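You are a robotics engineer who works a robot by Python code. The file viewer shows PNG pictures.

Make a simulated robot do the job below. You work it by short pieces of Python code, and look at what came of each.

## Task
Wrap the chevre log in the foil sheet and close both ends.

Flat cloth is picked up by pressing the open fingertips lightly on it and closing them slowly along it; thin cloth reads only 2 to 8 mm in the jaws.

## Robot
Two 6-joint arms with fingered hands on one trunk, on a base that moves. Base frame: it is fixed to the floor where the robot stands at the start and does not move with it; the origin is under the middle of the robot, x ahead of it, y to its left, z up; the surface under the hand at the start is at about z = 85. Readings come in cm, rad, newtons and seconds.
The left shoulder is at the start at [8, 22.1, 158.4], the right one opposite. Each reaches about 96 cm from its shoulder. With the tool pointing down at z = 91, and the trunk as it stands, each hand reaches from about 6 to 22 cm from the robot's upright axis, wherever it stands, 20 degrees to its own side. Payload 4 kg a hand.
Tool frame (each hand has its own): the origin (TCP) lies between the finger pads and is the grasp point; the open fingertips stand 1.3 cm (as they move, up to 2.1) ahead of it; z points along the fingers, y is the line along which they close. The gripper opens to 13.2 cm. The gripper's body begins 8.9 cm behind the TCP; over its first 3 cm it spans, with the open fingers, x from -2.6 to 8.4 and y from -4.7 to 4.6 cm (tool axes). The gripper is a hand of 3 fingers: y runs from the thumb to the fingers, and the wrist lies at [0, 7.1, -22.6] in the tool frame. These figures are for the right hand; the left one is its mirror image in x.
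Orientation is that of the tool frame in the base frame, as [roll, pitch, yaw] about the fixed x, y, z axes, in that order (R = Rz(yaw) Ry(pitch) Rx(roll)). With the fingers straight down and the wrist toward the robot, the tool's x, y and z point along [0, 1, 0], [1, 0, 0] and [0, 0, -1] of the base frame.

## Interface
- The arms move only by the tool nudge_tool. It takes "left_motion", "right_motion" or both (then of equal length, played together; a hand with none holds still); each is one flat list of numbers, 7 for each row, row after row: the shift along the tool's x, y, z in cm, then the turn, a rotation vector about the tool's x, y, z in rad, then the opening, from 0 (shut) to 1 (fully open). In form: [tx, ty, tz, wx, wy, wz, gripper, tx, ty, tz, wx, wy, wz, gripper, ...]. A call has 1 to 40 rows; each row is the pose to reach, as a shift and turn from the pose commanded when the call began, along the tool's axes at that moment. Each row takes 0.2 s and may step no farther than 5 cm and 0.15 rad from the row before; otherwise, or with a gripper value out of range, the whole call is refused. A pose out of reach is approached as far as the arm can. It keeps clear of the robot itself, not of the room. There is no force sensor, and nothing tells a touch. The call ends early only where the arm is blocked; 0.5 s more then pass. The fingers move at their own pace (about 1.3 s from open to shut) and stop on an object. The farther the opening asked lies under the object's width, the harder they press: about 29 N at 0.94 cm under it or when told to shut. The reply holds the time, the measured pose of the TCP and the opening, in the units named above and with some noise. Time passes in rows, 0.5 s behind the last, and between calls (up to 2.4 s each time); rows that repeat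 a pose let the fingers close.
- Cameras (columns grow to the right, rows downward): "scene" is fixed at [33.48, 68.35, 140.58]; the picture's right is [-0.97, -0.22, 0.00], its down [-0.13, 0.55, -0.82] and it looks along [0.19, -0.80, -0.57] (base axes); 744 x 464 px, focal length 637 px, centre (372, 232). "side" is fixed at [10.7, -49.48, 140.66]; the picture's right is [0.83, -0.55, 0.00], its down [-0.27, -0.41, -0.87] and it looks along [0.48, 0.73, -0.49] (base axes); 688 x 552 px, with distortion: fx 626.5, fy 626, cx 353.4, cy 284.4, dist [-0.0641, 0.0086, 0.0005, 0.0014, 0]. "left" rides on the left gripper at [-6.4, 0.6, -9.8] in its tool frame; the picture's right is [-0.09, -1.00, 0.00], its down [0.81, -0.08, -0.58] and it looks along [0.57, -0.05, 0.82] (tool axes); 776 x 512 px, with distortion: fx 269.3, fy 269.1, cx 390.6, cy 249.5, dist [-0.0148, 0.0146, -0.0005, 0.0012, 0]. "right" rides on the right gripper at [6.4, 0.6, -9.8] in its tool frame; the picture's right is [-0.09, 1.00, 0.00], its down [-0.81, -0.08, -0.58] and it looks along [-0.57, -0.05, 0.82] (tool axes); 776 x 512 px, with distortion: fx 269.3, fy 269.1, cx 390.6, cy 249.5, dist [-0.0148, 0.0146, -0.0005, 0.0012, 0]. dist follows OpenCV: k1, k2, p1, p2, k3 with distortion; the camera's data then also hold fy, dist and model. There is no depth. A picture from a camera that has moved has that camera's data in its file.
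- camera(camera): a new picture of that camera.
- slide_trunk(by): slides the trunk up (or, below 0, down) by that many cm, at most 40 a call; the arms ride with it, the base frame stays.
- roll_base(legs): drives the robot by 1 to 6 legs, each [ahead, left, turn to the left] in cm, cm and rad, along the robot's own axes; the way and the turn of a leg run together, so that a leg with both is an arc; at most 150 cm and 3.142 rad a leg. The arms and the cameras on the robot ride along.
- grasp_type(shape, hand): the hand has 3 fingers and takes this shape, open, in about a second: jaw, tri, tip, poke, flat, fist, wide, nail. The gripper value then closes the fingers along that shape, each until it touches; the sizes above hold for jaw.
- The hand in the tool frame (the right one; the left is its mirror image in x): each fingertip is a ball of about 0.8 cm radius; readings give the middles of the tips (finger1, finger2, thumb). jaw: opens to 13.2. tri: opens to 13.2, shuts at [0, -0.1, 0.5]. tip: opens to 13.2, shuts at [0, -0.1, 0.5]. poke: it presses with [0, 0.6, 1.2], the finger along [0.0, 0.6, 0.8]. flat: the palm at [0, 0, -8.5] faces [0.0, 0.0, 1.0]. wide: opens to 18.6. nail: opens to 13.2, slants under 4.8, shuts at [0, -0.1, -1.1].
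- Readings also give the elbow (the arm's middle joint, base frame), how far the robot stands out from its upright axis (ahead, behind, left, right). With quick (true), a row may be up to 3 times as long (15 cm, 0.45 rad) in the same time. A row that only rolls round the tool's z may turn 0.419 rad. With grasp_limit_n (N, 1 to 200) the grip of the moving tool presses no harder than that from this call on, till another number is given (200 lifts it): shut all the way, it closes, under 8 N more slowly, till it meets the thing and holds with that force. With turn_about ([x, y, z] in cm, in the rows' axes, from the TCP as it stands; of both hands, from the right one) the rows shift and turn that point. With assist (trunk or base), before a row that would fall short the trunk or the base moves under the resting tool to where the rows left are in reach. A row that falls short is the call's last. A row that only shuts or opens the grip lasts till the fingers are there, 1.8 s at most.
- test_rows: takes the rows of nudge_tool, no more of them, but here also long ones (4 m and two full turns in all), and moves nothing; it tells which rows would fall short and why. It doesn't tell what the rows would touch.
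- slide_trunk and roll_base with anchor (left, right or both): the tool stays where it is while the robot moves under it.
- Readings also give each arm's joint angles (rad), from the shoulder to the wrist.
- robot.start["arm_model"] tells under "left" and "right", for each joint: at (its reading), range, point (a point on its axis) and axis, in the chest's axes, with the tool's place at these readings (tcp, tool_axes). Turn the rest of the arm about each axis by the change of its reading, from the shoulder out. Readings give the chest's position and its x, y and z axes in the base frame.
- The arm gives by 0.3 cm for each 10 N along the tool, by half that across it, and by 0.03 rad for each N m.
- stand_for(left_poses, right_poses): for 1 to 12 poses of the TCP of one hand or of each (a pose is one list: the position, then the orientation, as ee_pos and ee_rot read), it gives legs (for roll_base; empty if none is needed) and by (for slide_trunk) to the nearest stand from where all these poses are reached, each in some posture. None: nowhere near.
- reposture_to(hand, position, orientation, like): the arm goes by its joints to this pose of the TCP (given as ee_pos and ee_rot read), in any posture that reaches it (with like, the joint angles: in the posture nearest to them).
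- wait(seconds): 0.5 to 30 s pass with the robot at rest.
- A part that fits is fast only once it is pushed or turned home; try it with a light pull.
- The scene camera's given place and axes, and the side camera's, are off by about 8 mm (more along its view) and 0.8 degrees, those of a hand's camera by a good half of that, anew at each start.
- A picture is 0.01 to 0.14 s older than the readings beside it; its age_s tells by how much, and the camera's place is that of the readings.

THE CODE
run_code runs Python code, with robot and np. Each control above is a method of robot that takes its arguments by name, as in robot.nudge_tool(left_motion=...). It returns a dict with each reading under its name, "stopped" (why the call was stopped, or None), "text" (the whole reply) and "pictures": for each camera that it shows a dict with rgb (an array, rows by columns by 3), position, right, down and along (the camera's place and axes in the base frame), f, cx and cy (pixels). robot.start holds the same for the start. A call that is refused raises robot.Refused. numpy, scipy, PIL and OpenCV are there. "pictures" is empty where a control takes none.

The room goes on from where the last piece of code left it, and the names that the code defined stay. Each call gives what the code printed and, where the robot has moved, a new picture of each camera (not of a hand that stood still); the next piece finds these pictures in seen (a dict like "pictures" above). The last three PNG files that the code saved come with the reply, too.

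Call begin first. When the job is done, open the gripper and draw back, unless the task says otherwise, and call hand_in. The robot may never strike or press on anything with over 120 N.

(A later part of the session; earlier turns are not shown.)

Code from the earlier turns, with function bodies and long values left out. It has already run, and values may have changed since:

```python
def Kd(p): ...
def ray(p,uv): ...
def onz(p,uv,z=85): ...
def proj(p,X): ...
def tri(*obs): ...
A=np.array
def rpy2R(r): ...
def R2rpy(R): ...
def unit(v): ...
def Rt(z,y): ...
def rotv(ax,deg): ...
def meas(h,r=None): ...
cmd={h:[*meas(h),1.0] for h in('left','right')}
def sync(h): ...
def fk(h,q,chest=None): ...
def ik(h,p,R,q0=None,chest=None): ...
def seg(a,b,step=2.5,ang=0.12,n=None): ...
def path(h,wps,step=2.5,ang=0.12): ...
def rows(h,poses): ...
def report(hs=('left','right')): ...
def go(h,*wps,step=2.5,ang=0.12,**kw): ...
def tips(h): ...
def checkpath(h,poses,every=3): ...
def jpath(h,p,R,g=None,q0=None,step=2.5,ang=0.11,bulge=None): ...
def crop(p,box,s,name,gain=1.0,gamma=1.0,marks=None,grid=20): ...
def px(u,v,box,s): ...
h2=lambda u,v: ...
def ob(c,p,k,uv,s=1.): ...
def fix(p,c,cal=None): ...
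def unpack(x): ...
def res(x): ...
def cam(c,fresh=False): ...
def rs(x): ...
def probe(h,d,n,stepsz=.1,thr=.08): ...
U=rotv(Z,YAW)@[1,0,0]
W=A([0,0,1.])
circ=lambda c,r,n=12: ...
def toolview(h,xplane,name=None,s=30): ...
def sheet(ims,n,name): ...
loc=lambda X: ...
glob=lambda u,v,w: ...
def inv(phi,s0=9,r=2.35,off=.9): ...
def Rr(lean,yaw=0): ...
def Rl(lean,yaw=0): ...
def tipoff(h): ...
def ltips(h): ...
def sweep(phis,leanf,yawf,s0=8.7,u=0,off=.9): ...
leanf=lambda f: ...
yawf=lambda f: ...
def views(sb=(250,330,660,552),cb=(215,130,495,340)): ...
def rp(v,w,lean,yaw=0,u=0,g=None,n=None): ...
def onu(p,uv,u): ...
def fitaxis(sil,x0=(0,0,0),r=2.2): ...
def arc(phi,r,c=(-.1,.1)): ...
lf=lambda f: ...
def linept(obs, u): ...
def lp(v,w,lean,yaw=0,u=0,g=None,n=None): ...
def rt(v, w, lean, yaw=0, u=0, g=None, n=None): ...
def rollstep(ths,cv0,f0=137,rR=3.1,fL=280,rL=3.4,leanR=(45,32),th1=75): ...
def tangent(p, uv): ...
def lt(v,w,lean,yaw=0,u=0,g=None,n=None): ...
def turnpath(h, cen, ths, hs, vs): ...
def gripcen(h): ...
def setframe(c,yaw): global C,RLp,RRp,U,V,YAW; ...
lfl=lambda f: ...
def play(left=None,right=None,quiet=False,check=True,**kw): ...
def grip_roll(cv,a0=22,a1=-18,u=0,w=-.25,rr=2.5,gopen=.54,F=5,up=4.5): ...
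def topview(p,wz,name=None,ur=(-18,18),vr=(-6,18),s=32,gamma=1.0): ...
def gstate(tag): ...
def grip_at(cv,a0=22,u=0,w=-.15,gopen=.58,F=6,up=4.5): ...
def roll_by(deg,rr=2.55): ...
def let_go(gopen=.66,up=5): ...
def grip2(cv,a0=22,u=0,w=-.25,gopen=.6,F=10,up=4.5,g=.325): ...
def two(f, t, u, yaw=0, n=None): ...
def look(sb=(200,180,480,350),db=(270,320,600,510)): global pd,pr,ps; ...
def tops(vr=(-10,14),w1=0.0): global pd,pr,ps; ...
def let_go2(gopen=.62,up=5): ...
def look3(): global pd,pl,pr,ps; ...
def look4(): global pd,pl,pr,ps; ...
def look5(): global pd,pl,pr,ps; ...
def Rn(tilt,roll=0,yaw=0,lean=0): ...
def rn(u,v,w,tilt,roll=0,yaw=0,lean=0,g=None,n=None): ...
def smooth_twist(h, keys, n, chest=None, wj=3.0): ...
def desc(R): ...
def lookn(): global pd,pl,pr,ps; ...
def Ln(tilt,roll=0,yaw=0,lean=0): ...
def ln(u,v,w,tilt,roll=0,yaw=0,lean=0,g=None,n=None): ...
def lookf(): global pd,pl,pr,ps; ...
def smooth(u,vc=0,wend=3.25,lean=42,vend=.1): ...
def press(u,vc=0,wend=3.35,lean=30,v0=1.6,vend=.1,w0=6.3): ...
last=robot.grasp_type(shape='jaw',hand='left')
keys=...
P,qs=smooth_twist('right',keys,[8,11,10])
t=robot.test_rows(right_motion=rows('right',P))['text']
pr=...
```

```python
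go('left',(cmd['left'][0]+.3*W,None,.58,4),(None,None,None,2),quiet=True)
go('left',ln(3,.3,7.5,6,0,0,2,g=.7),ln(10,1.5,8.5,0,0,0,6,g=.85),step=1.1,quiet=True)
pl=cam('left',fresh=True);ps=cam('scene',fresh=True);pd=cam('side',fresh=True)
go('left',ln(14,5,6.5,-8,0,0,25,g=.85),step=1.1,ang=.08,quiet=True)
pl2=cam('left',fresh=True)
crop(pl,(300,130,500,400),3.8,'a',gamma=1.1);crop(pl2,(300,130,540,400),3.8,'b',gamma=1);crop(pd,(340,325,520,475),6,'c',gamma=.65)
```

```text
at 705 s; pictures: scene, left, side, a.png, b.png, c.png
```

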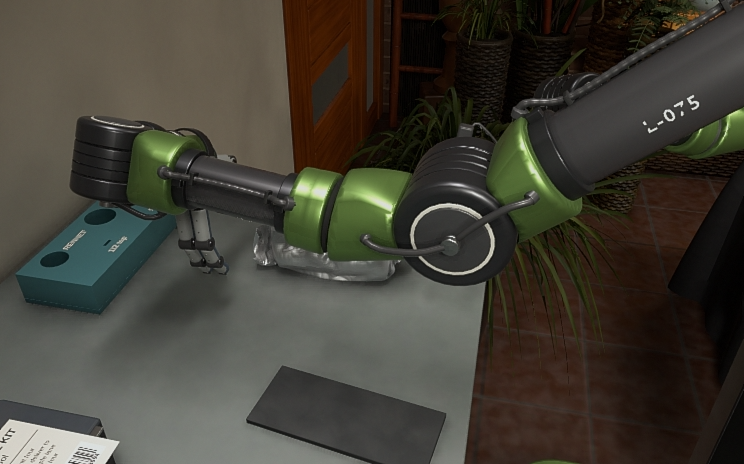

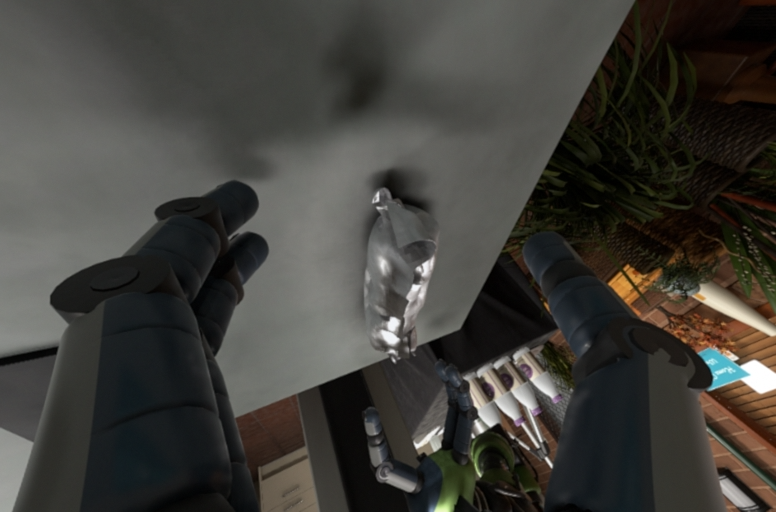

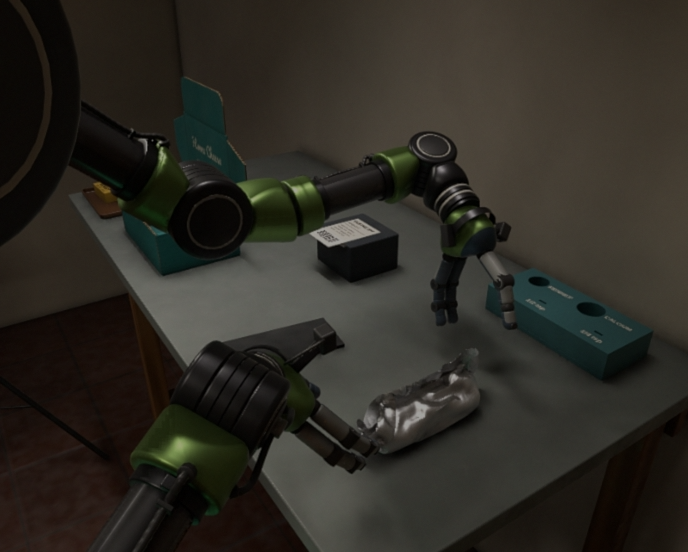

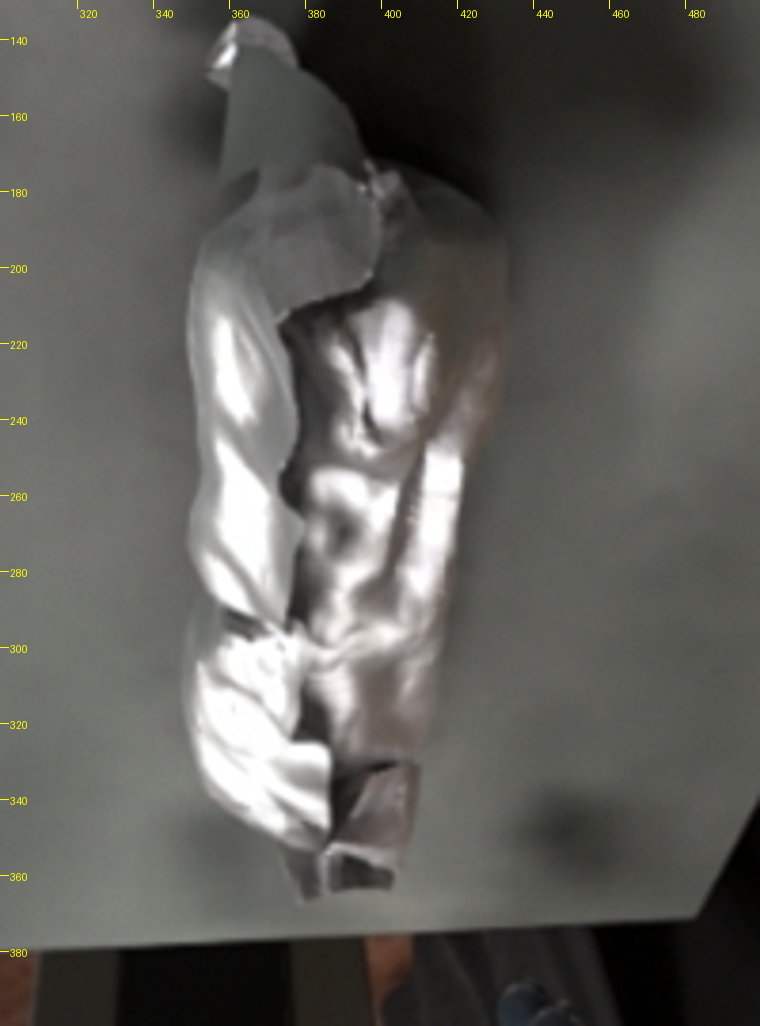

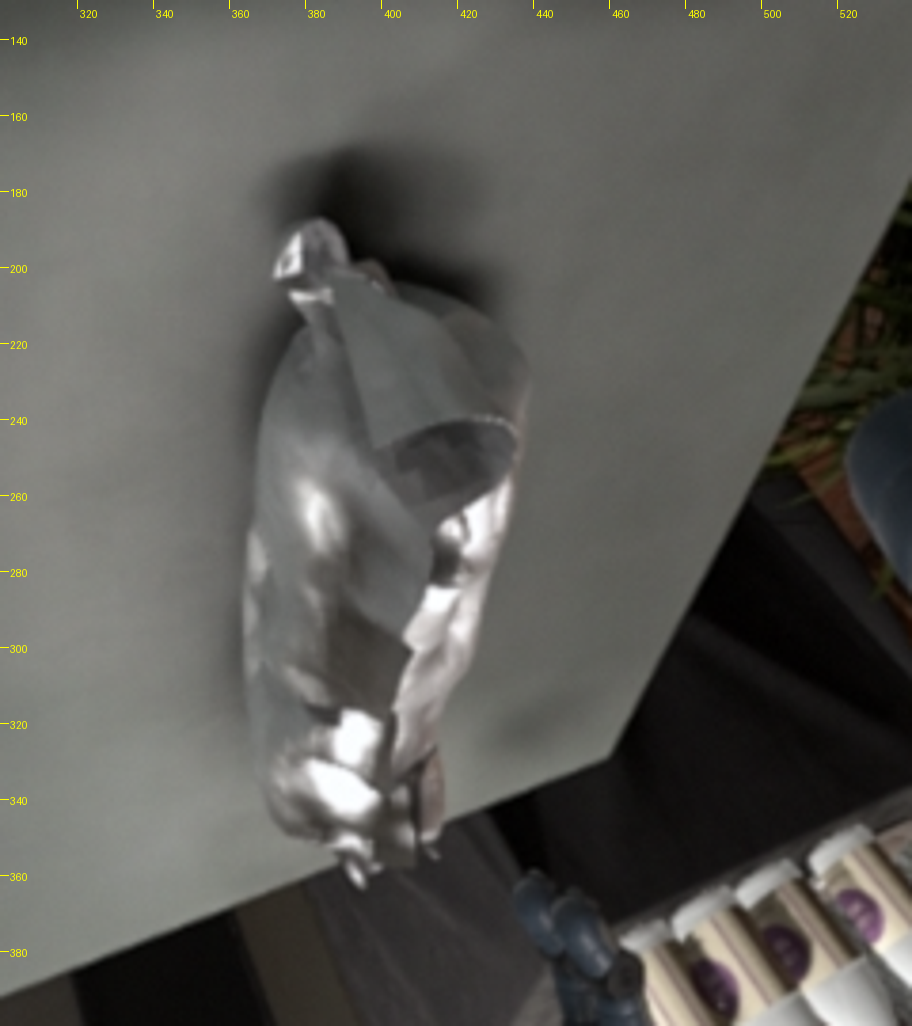

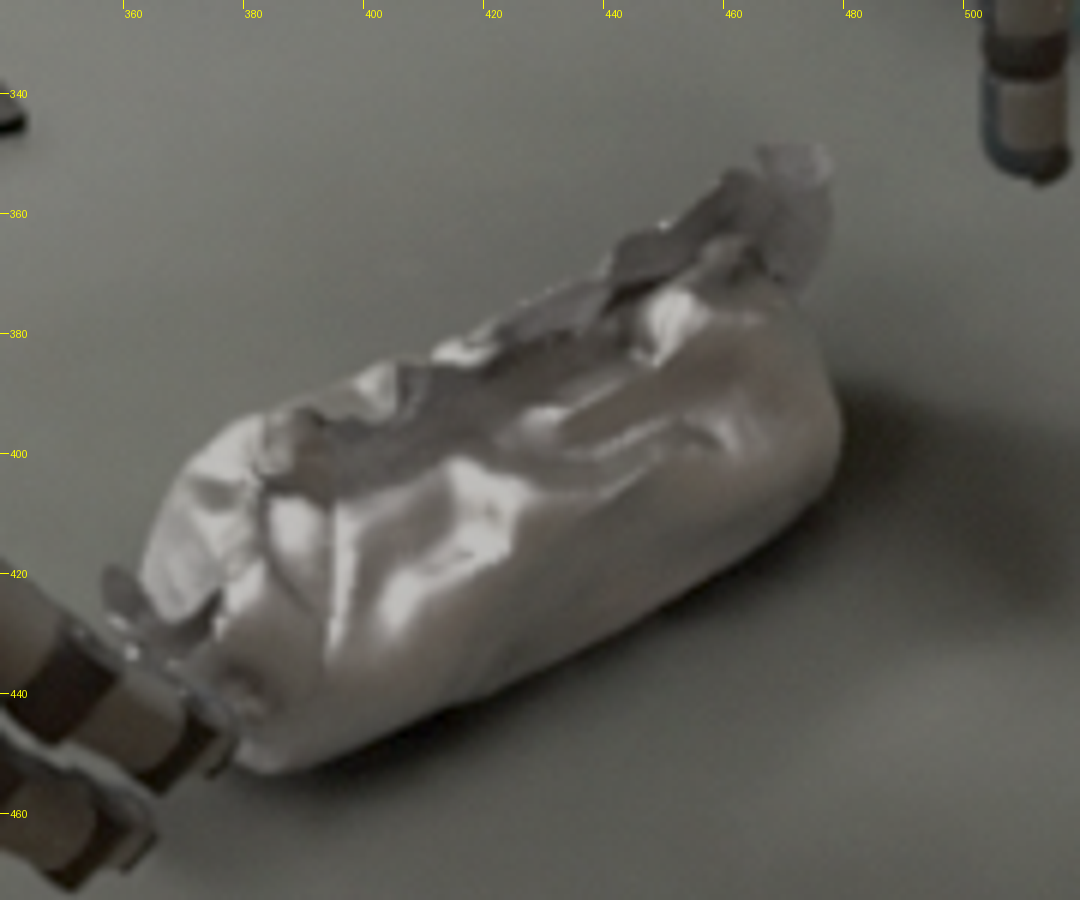

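```python
B1=(300,130)
for n,a,b in [('stub tip',(245,25),(315,225)),('tab corner',(258,170),(378,450)),('tab right',(378,230),(517,440)),('tab near',(278,322),(432,515))]:
    X,r=tri((pl,px(*a,B1,3.8)),(pl2,px(*b,B1,3.8)));print(n,loc(X),r)
topview(pl,0,'a',ur=(-13,15),vr=(-7,8),s=34,gamma=1.1)
q0=None
for lean in (25,40,50,58,64):
    p,R,_,_=ln(11,.8,1.6,0,0,0,lean);q0,e=ik('left',p,R,q0);print('L',lean,q0,e,fk('left',q0)[2][5],fk('left',q0)[2][3])
for lean in (-10,20):
    p,R,_,_=rn(0,0,-.2,32,0,0,lean);q0,e=ik('right',p,R);print('R',lean,q0,e,fk('right',q0)[2][5],fk('right',q0)[2][3])
```

```text
stub tip [12.33  2.53 -0.39] [0.09, 0.09]
tab corner [11.    2.73  3.63] [0.35, 0.35]
tab right [10.68  0.7   4.16] [0.06, 0.06]
tab near [9.14 2.01 4.04] [0.13, 0.13]
L 25 [-0.14  0.53  0.    1.15  1.12 -1.49  1.73] 0.0 [ 63.79  14.2  106.87] [ 29.7   18.98 106.97]
L 40 [-0.07  0.53  0.    1.01  1.4  -1.5   1.55] 0.0 [ 63.79  18.28 102.09] [ 29.79  20.57 106.92]
L 50 [-0.03  0.55  0.    0.86  1.58 -1.54  1.41] 0.0 [63.79 20.25 98.38] [ 30.62  21.31 107.51]
L 58 [-0.01  0.6   0.    0.67  1.71 -1.6   1.28] 0.0 [63.79 21.33 95.2 ] [ 32.14  21.74 108.74]
L 64 [-0.    0.7   0.    0.42  1.79 -1.67  1.13] 0.0 [63.79 21.86 92.73] [ 34.69  21.95 111.12]
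R -10 [-0.45 -0.02  0.    1.93  0.31 -1.26  1.77] 0.0 [ 40.58  -6.31 107.65] [ 10.39 -20.85  99.82]
R 20 [-0.18 -0.12  0.    1.9   0.98 -1.1   1.49] 0.0 [ 40.58 -16.05 103.12] [  6.91 -22.27  99.71]
at 705 s; pictures: a.png
```

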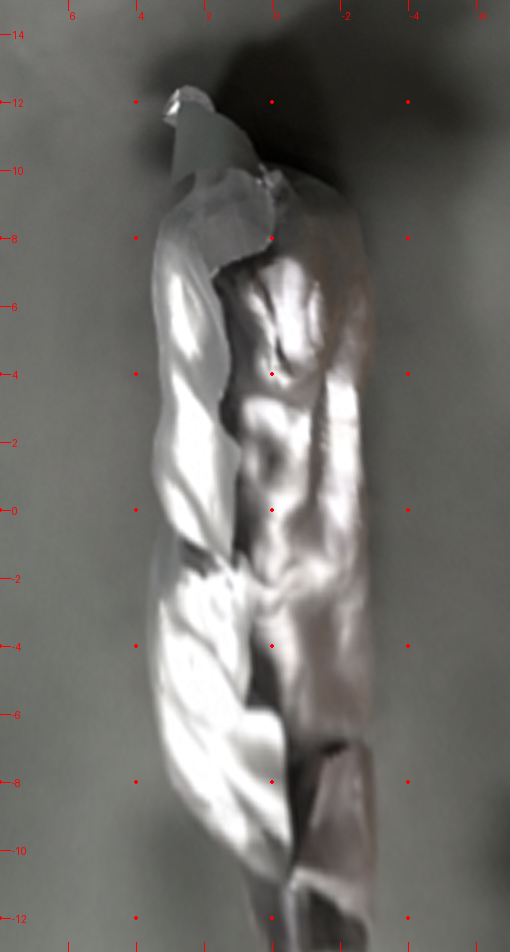

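```python
go('left',ln(12,12,8,0,0,0,42,g=.55),step=1.5,ang=.09,quiet=True)
go('right',rn(-8,0,9,36,0,0,0,g=.62),rn(-3.7,.3,6.5,32,0,0,0),rn(0,.3,-.1,32,0,0,0),step=1.1,quiet=True,grasp_limit_n=10)
go('right',rn(0,0,-.2,32,0,0,0,g=.42,n=6),(None,None,.32,1),(None,None,.32,4),quiet=True);print(ltips('right'),last['right_finger_gap'])
if 4.2<last['right_finger_gap']<5.4:
    go('right',rn(0,-.3,.15,32,0,0,16,n=7),quiet=True);print(ltips('right'),last['right_finger_gap'])
    go('left',ln(11.3,6.5,5.8,0,0,0,58,g=.52),step=1.2,ang=.07,quiet=True,grasp_limit_n=7)
    pl=cam('left',fresh=True);ps=cam('scene',fresh=True);pr=cam('right',fresh=True)
    crop(pl,(280,110,540,400),3.4,'a',gamma=.9,marks=[glob(11.3,1.1,2.2),glob(11.3,-1.1,5.7),glob(11.3,3.3,-1.3),glob(8.7,-.3,0)])
```

```text
[[ 1.25 -2.94  0.33]
 [-0.75 -2.93 -1.05]
 [ 0.21  3.31 -0.31]] 4.55
[[ 1.21 -3.38 -0.23]
 [-0.8  -2.99 -1.55]
 [ 0.18  2.81  0.87]] 4.57
at 718 s; pictures: scene, right, left, side, a.png
```

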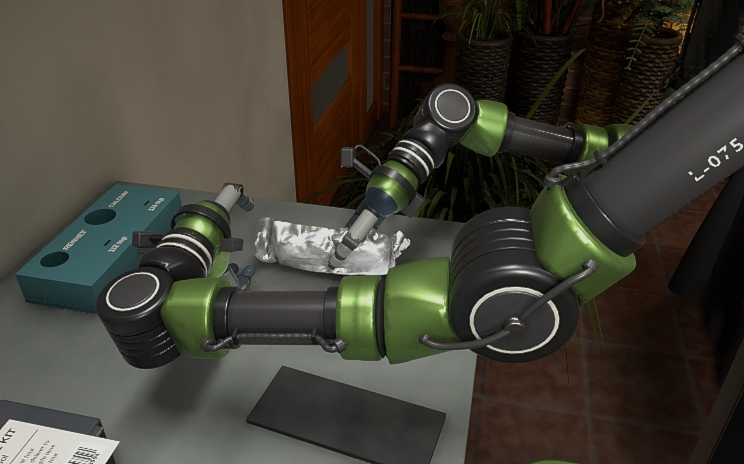

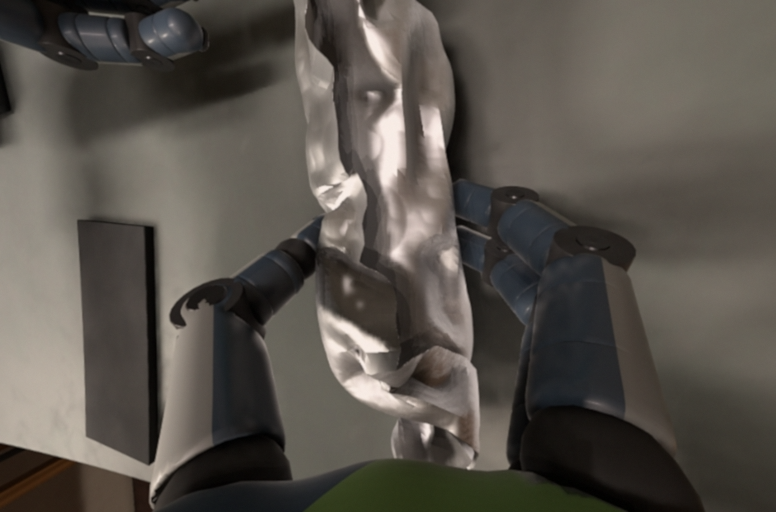

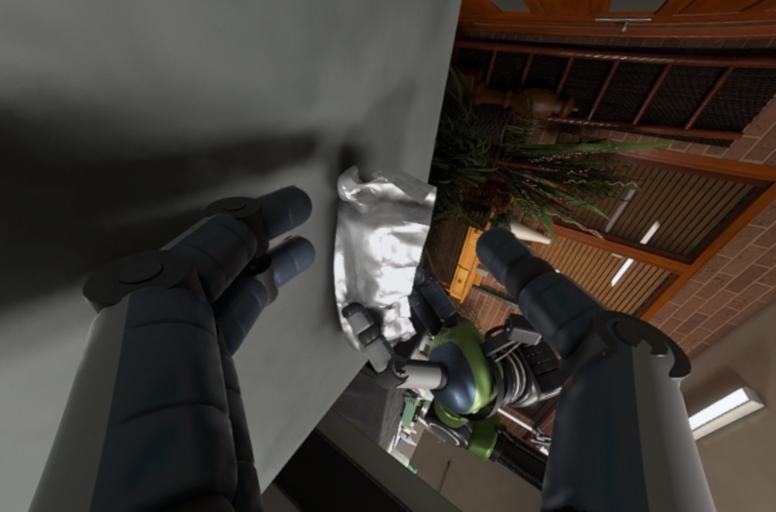

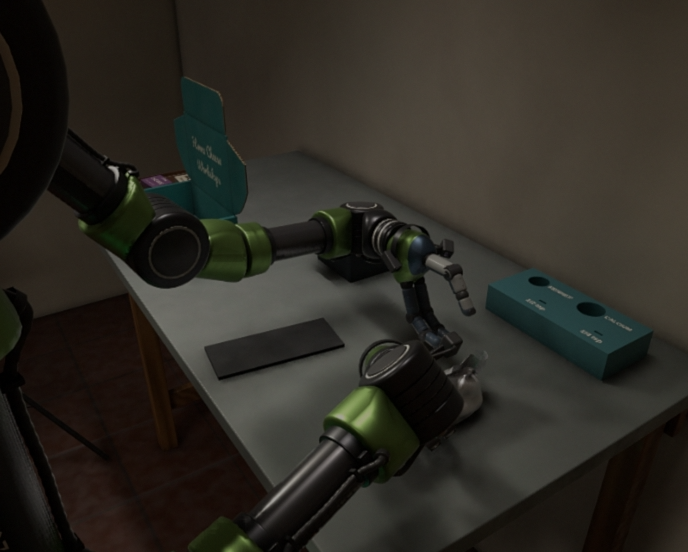

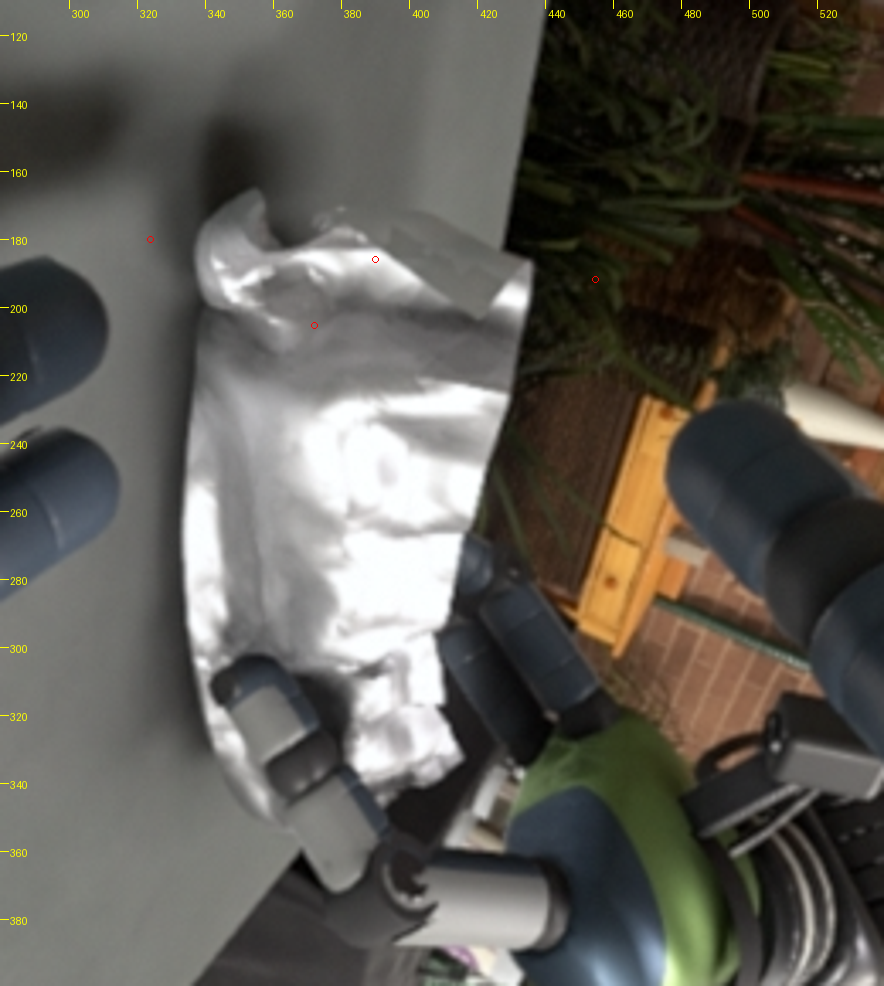

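```python
go('left',ln(11.0,.9,2.25,0,0,0,58),step=.7,quiet=True);print(ltips('left'))
go('left',ln(10.9,.9,1.7,0,0,0,58,g=.3,n=6),ln(10.9,.9,1.2,0,0,0,58,g=.1,n=6),ln(10.9,.9,1.0,0,0,0,58,g=0,n=3),(None,None,0,4),quiet=True);print(ltips('left'),last['left_finger_gap'])
pl=cam('left',fresh=True);crop(pl,(280,110,540,400),3.2,'a',gamma=.9)
if last['left_finger_gap']<2.5:
    go('left',ln(10.7,.5,.9,0,0,0,25,n=8),ln(10.5,.2,.7,0,0,0,-10,n=9),quiet=True);print(ltips('left'),last['left_finger_gap'],ltips('right'),last['right_finger_gap'])
pl=cam('left',fresh=True);crop(pl,(280,110,540,400),3.2,'b',gamma=.9);ps=cam('scene',fresh=True);crop(ps,(235,195,445,305),6,'c',gamma=1.1)
```

```text
[[12.39  3.36 -1.36]
 [ 9.9   3.37 -1.36]
 [11.19 -1.22  6.02]]
[[12.17  1.51  0.53]
 [ 9.79  1.46  0.3 ]
 [11.03  0.87  1.74]] 0.7
[[11.77  0.76  0.74]
 [ 9.39  0.96  0.67]
 [10.57 -0.43  0.79]] 0.47 [[ 1.14 -3.47 -0.14]
 [-0.86 -3.07 -1.46]
 [ 0.12  2.71  0.98]] 4.61
at 731 s; pictures: scene, left, side, a.png, b.png, c.png
```

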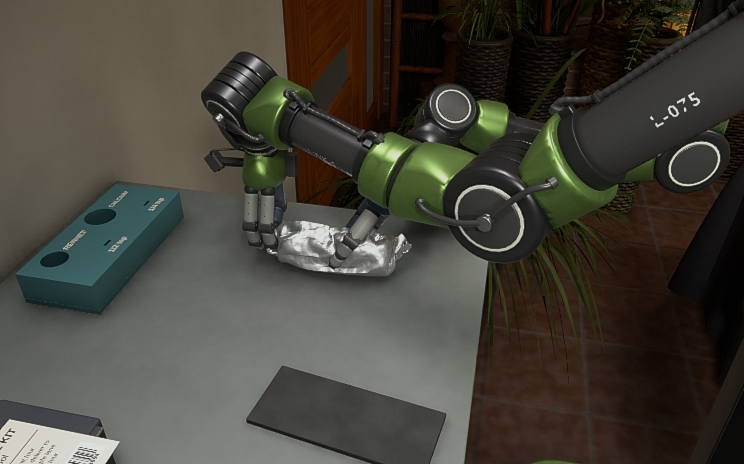

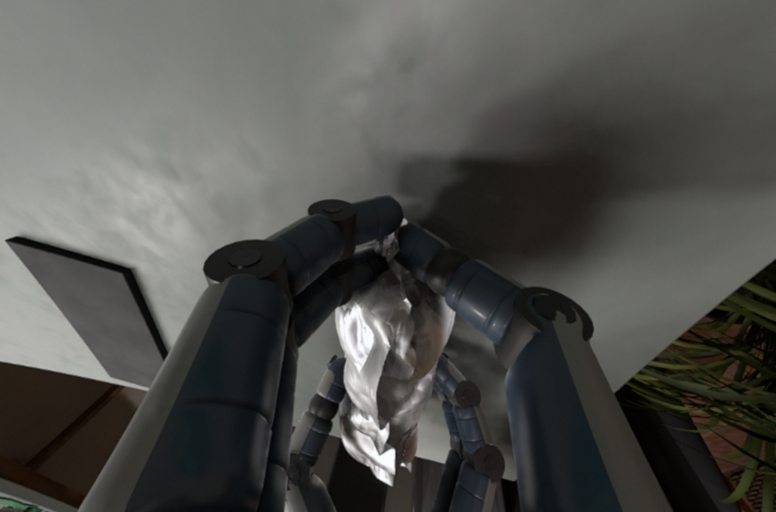

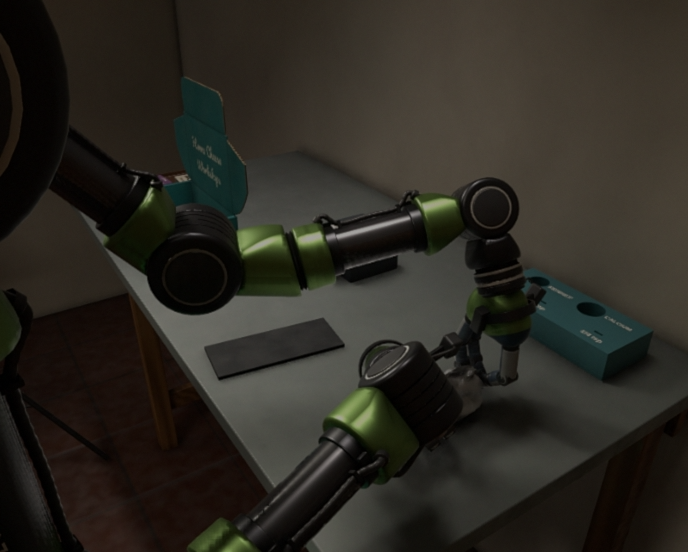

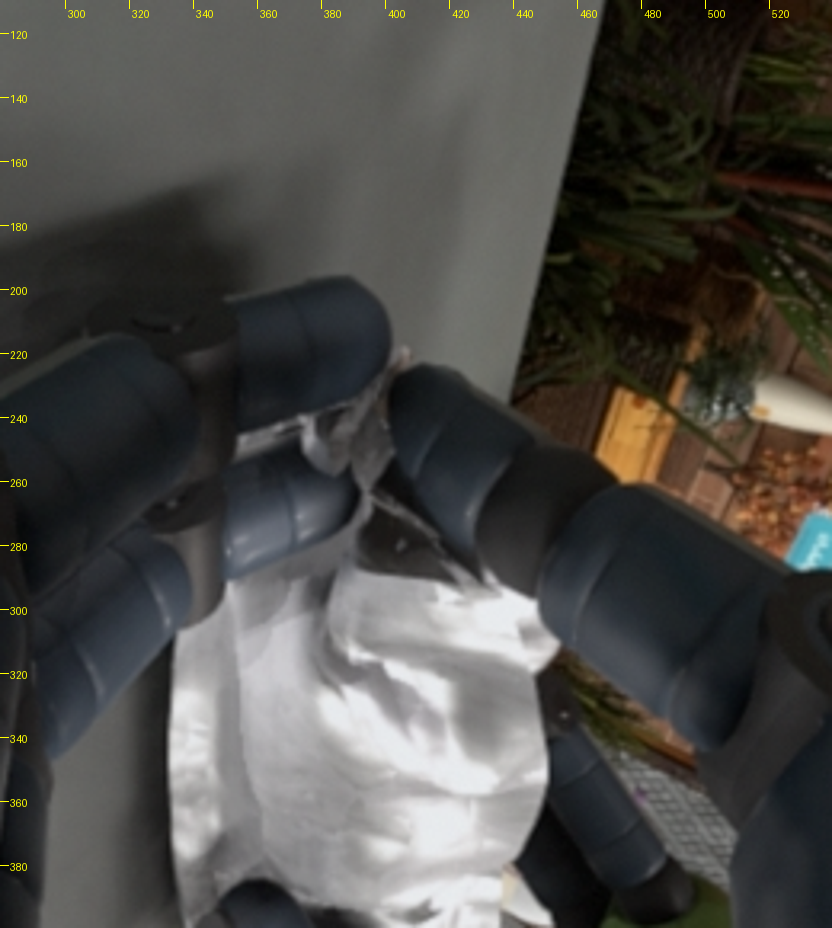

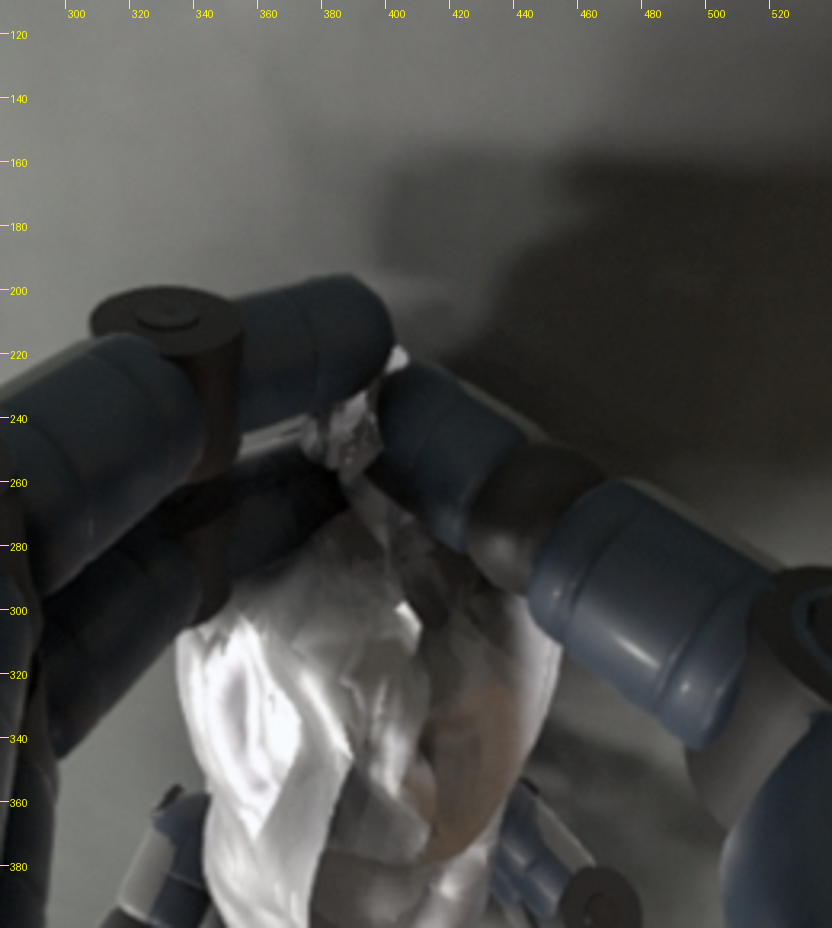

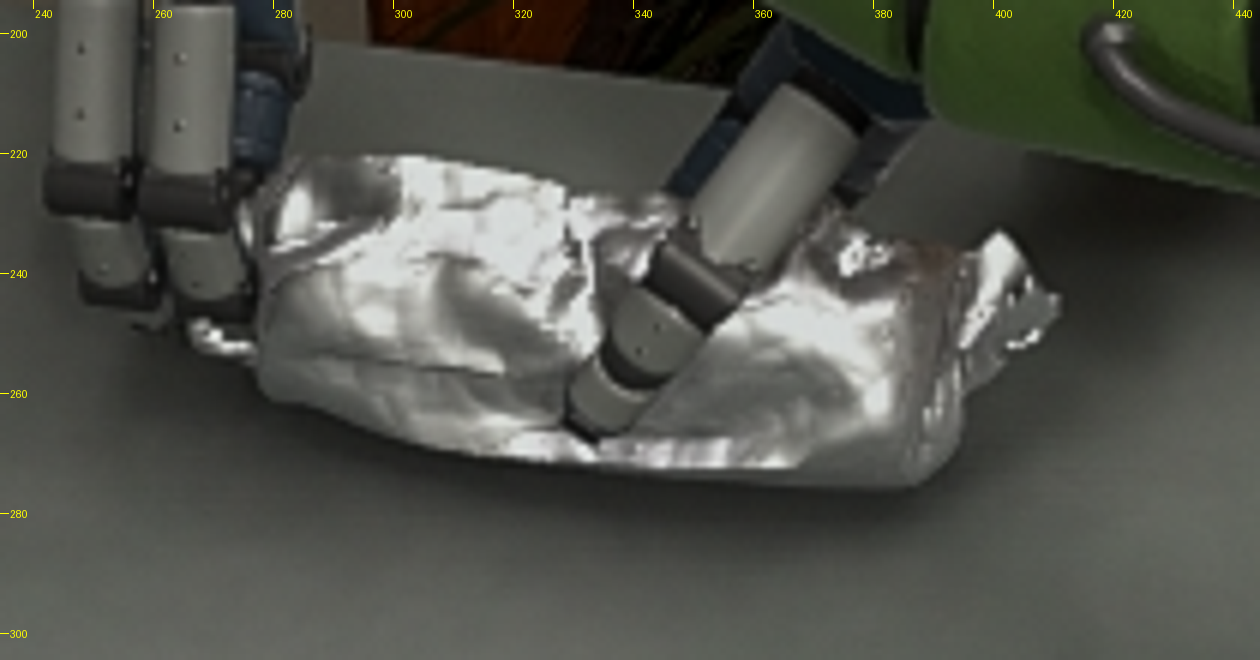

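```python
go('left',(cmd['left'][0]+.3*U,None,.3,3),(None,None,None,2),quiet=True)
go('left',ln(12.5,.3,5.5,0,0,0,-4,g=.6),step=.9,quiet=True)
go('left',ln(14,1,5,-12,0,0,8,g=.9),step=.9,ang=.08,quiet=True)
pl=cam('left',fresh=True);ps=cam('scene',fresh=True)
crop(pl,(300,150,500,400),4.2,'a',gamma=.9);crop(ps,(235,195,445,305),6,'c',gamma=1.1)
print(loc(pl['position']),last['left_joint angles'])
```

```text
[22.18  2.68 12.88] [-0.211, 0.836, 0.0, 0.813, 0.86, -1.62, 1.909]
at 735 s; pictures: scene, left, side, a.png, c.png
```

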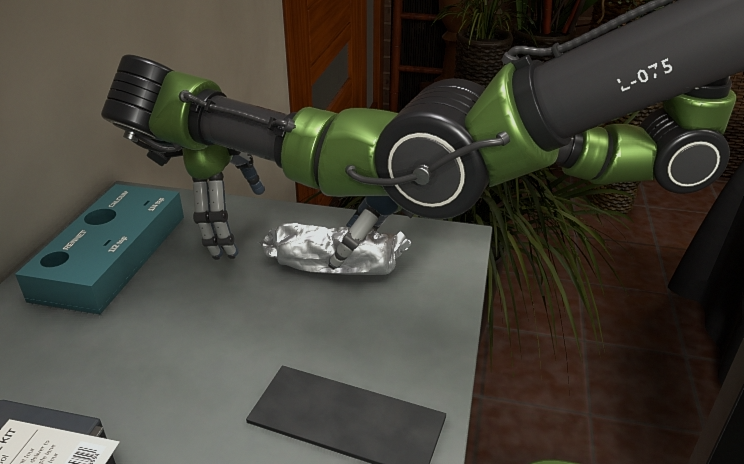

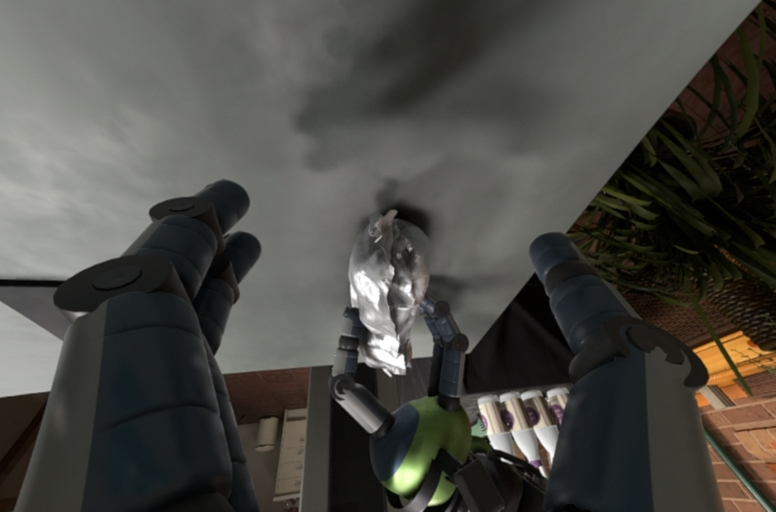

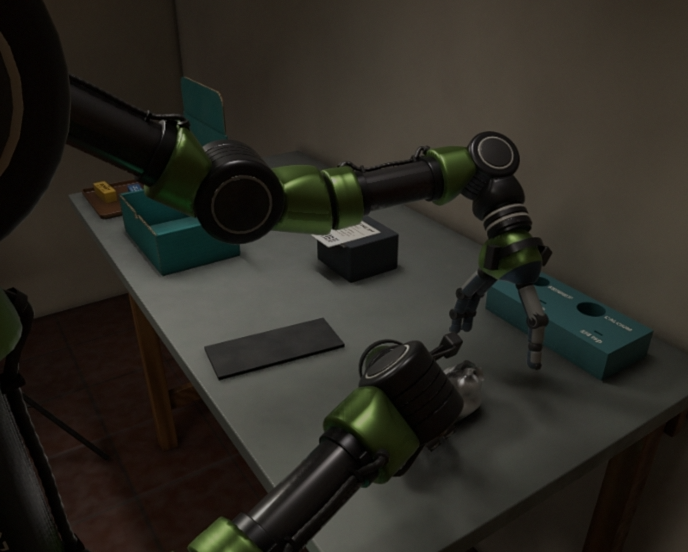

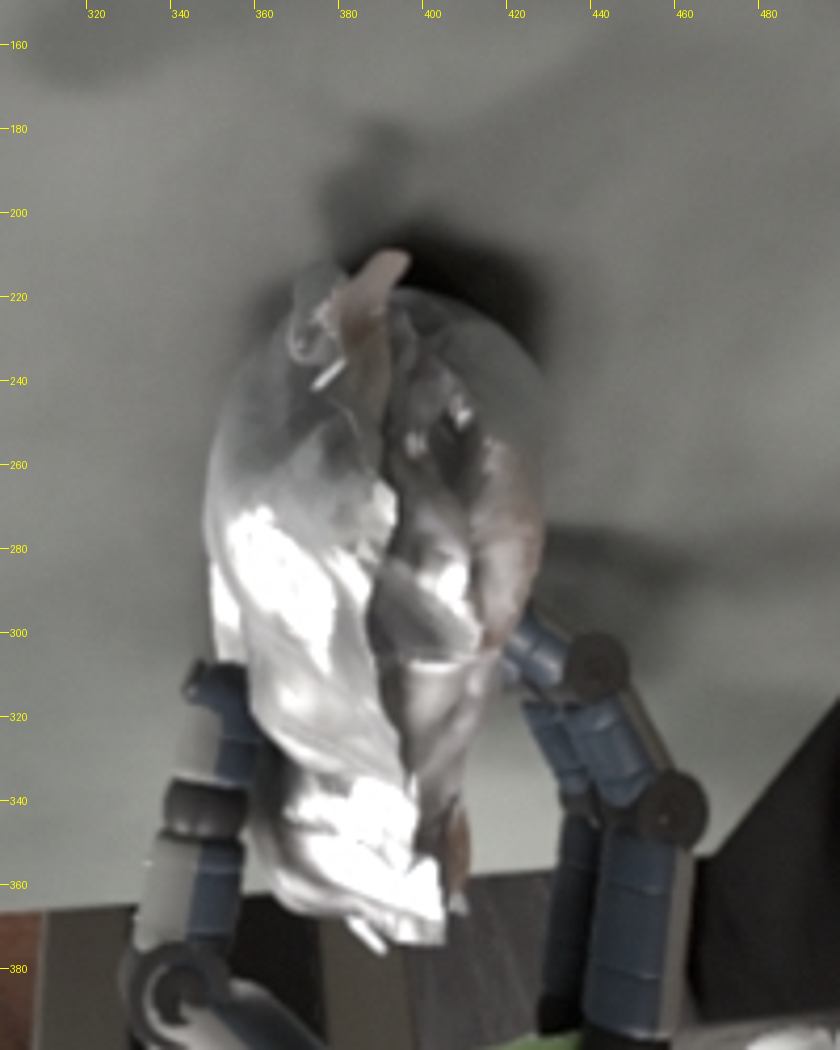

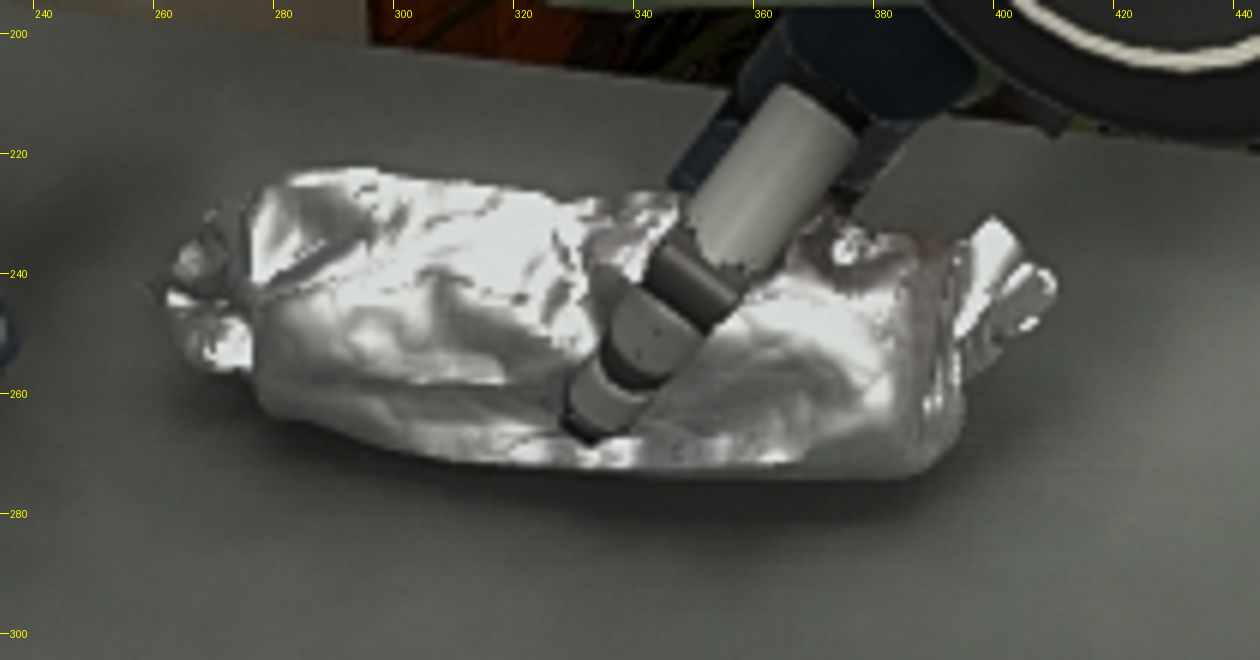

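```python
go('left',ln(11,9,9,0,0,0,30,g=.9),step=1.5,ang=.09,quiet=True)
last=robot.grasp_type(shape='flat',hand='left');cmd['left'][2]=1;TL=tipoff('left');print(TL)
def press(u,vc=0,wend=3.4,lean=45,v0=1.5,vend=-.2,w0=6.3):
    go('left',lp(vc+v0,w0,lean,0,u=u),step=1.2,ang=.08,quiet=True)
    go('left',lp(vc+(v0+vend)/2,4.2,lean,0,u=u),lp(vc+vend,wend,lean,0,u=u),(None,None,None,2),step=.35,quiet=True)
    print(u,ltips('left')[:2].ravel(),last['right_finger_gap'])
    go('left',lp(vc+vend+.3,w0,lean,0,u=u),step=.9,quiet=True)
press(6.6,vc=-.2,wend=3.55)
press(4.0,vc=-.2,wend=3.4)
go('left',lp(9,8,45,2,u=5),step=1.2,quiet=True)
pr=cam('right',fresh=True);crop(pr,(260,0,520,470),2.1,'a',gamma=1.1)
pl=cam('left',fresh=True);crop(pl,(320,80,540,340),3.6,'b',gamma=1)
```

```text
[0.   2.42 1.56]
6.6 [ 7.81 -0.43  3.46  5.36 -0.55  3.64] 4.61
4.0 [ 5.26 -0.49  3.36  2.78 -0.51  3.39] 4.62
at 754 s; pictures: scene, left, side, a.png, b.png
```

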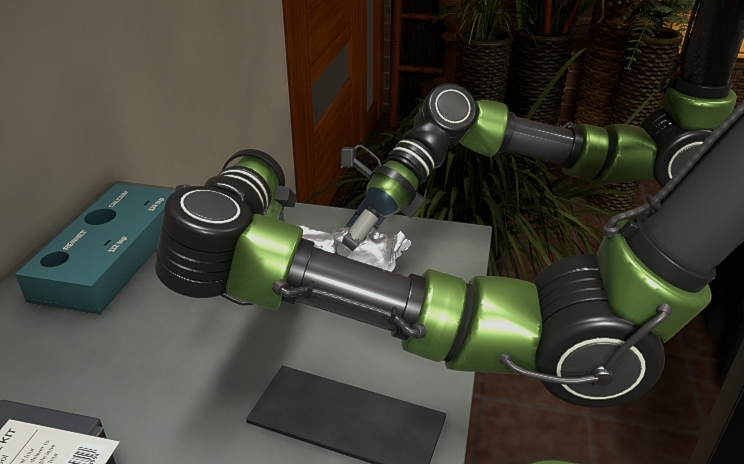

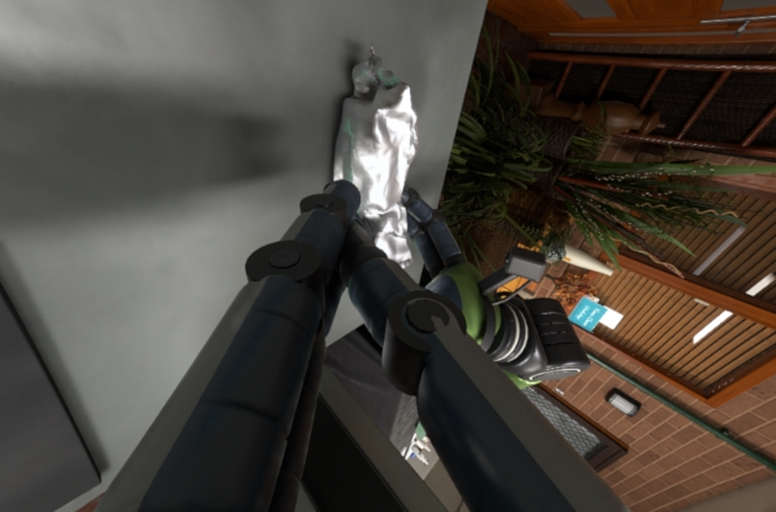

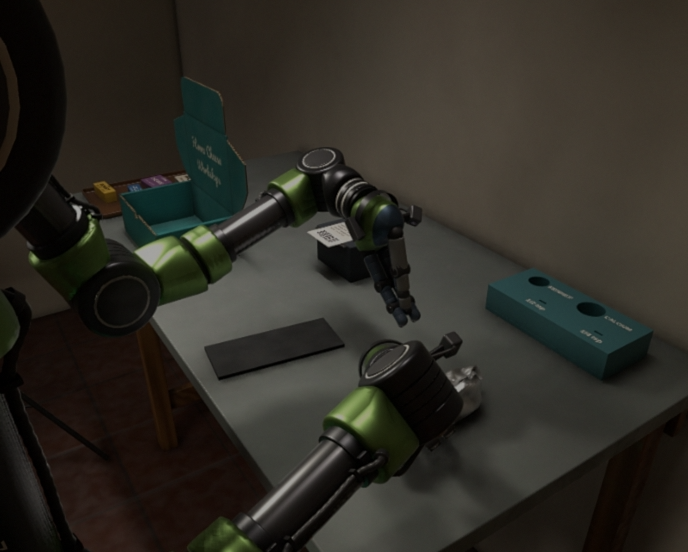

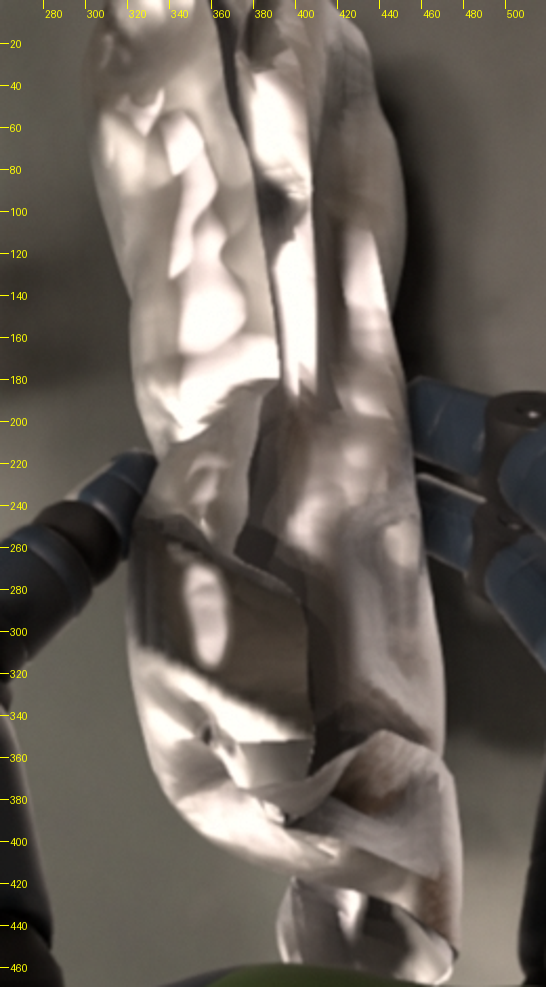

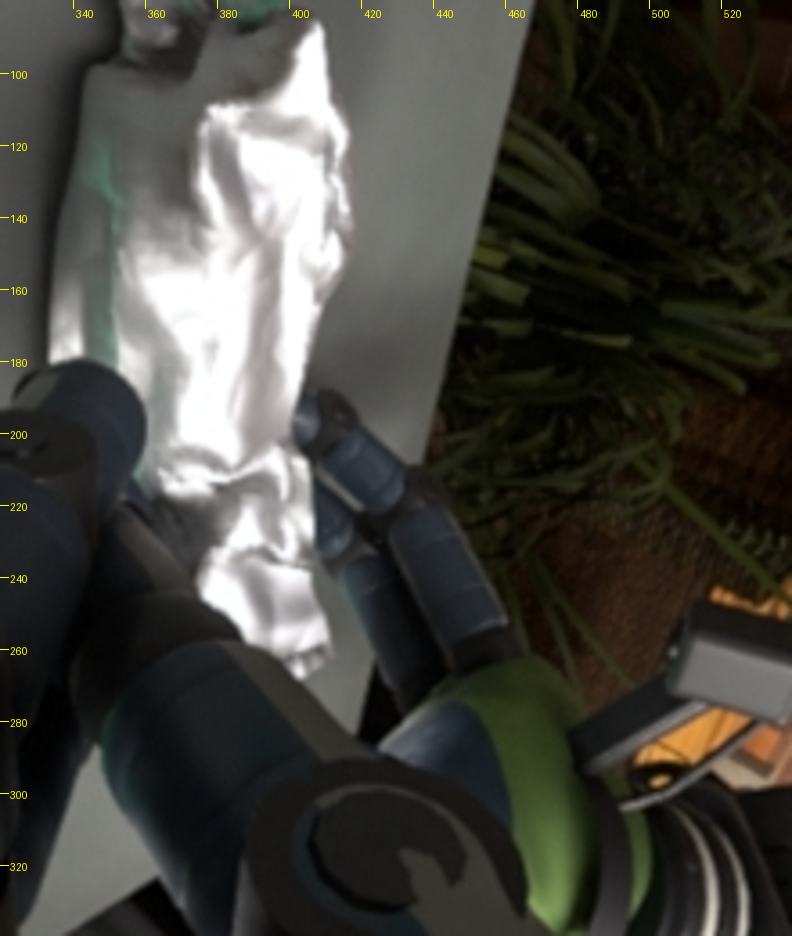

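```python
go('right',rn(0,-.2,-.1,32,0,0,8,n=5),quiet=True)
go('right',(cmd['right'][0]+.35*W,None,.58,5),(None,None,None,2),quiet=True)
go('right',rn(-3.7,-1,7,32,0,0,8,g=.7),rn(-7,-9,7,28,0,0,30,g=.9),step=1.1,ang=.08,quiet=True)
pr=cam('right',fresh=True);pd=cam('side',fresh=True)
go('left',lp(4,9,25,0,u=0),step=1.3,ang=.08,quiet=True);pl=cam('left',fresh=True)
crop(pr,(270,0,480,240),4,'a',gamma=1.0,marks=[glob(u,-.2,2.1) for u in range(-6,9,2)]);crop(pl,(320,60,520,340),3.6,'b',gamma=1,marks=[glob(u,-.2,2.1) for u in range(-6,9,2)])
```

```text
at 764 s; pictures: scene, right, left, side, a.png, b.png
```

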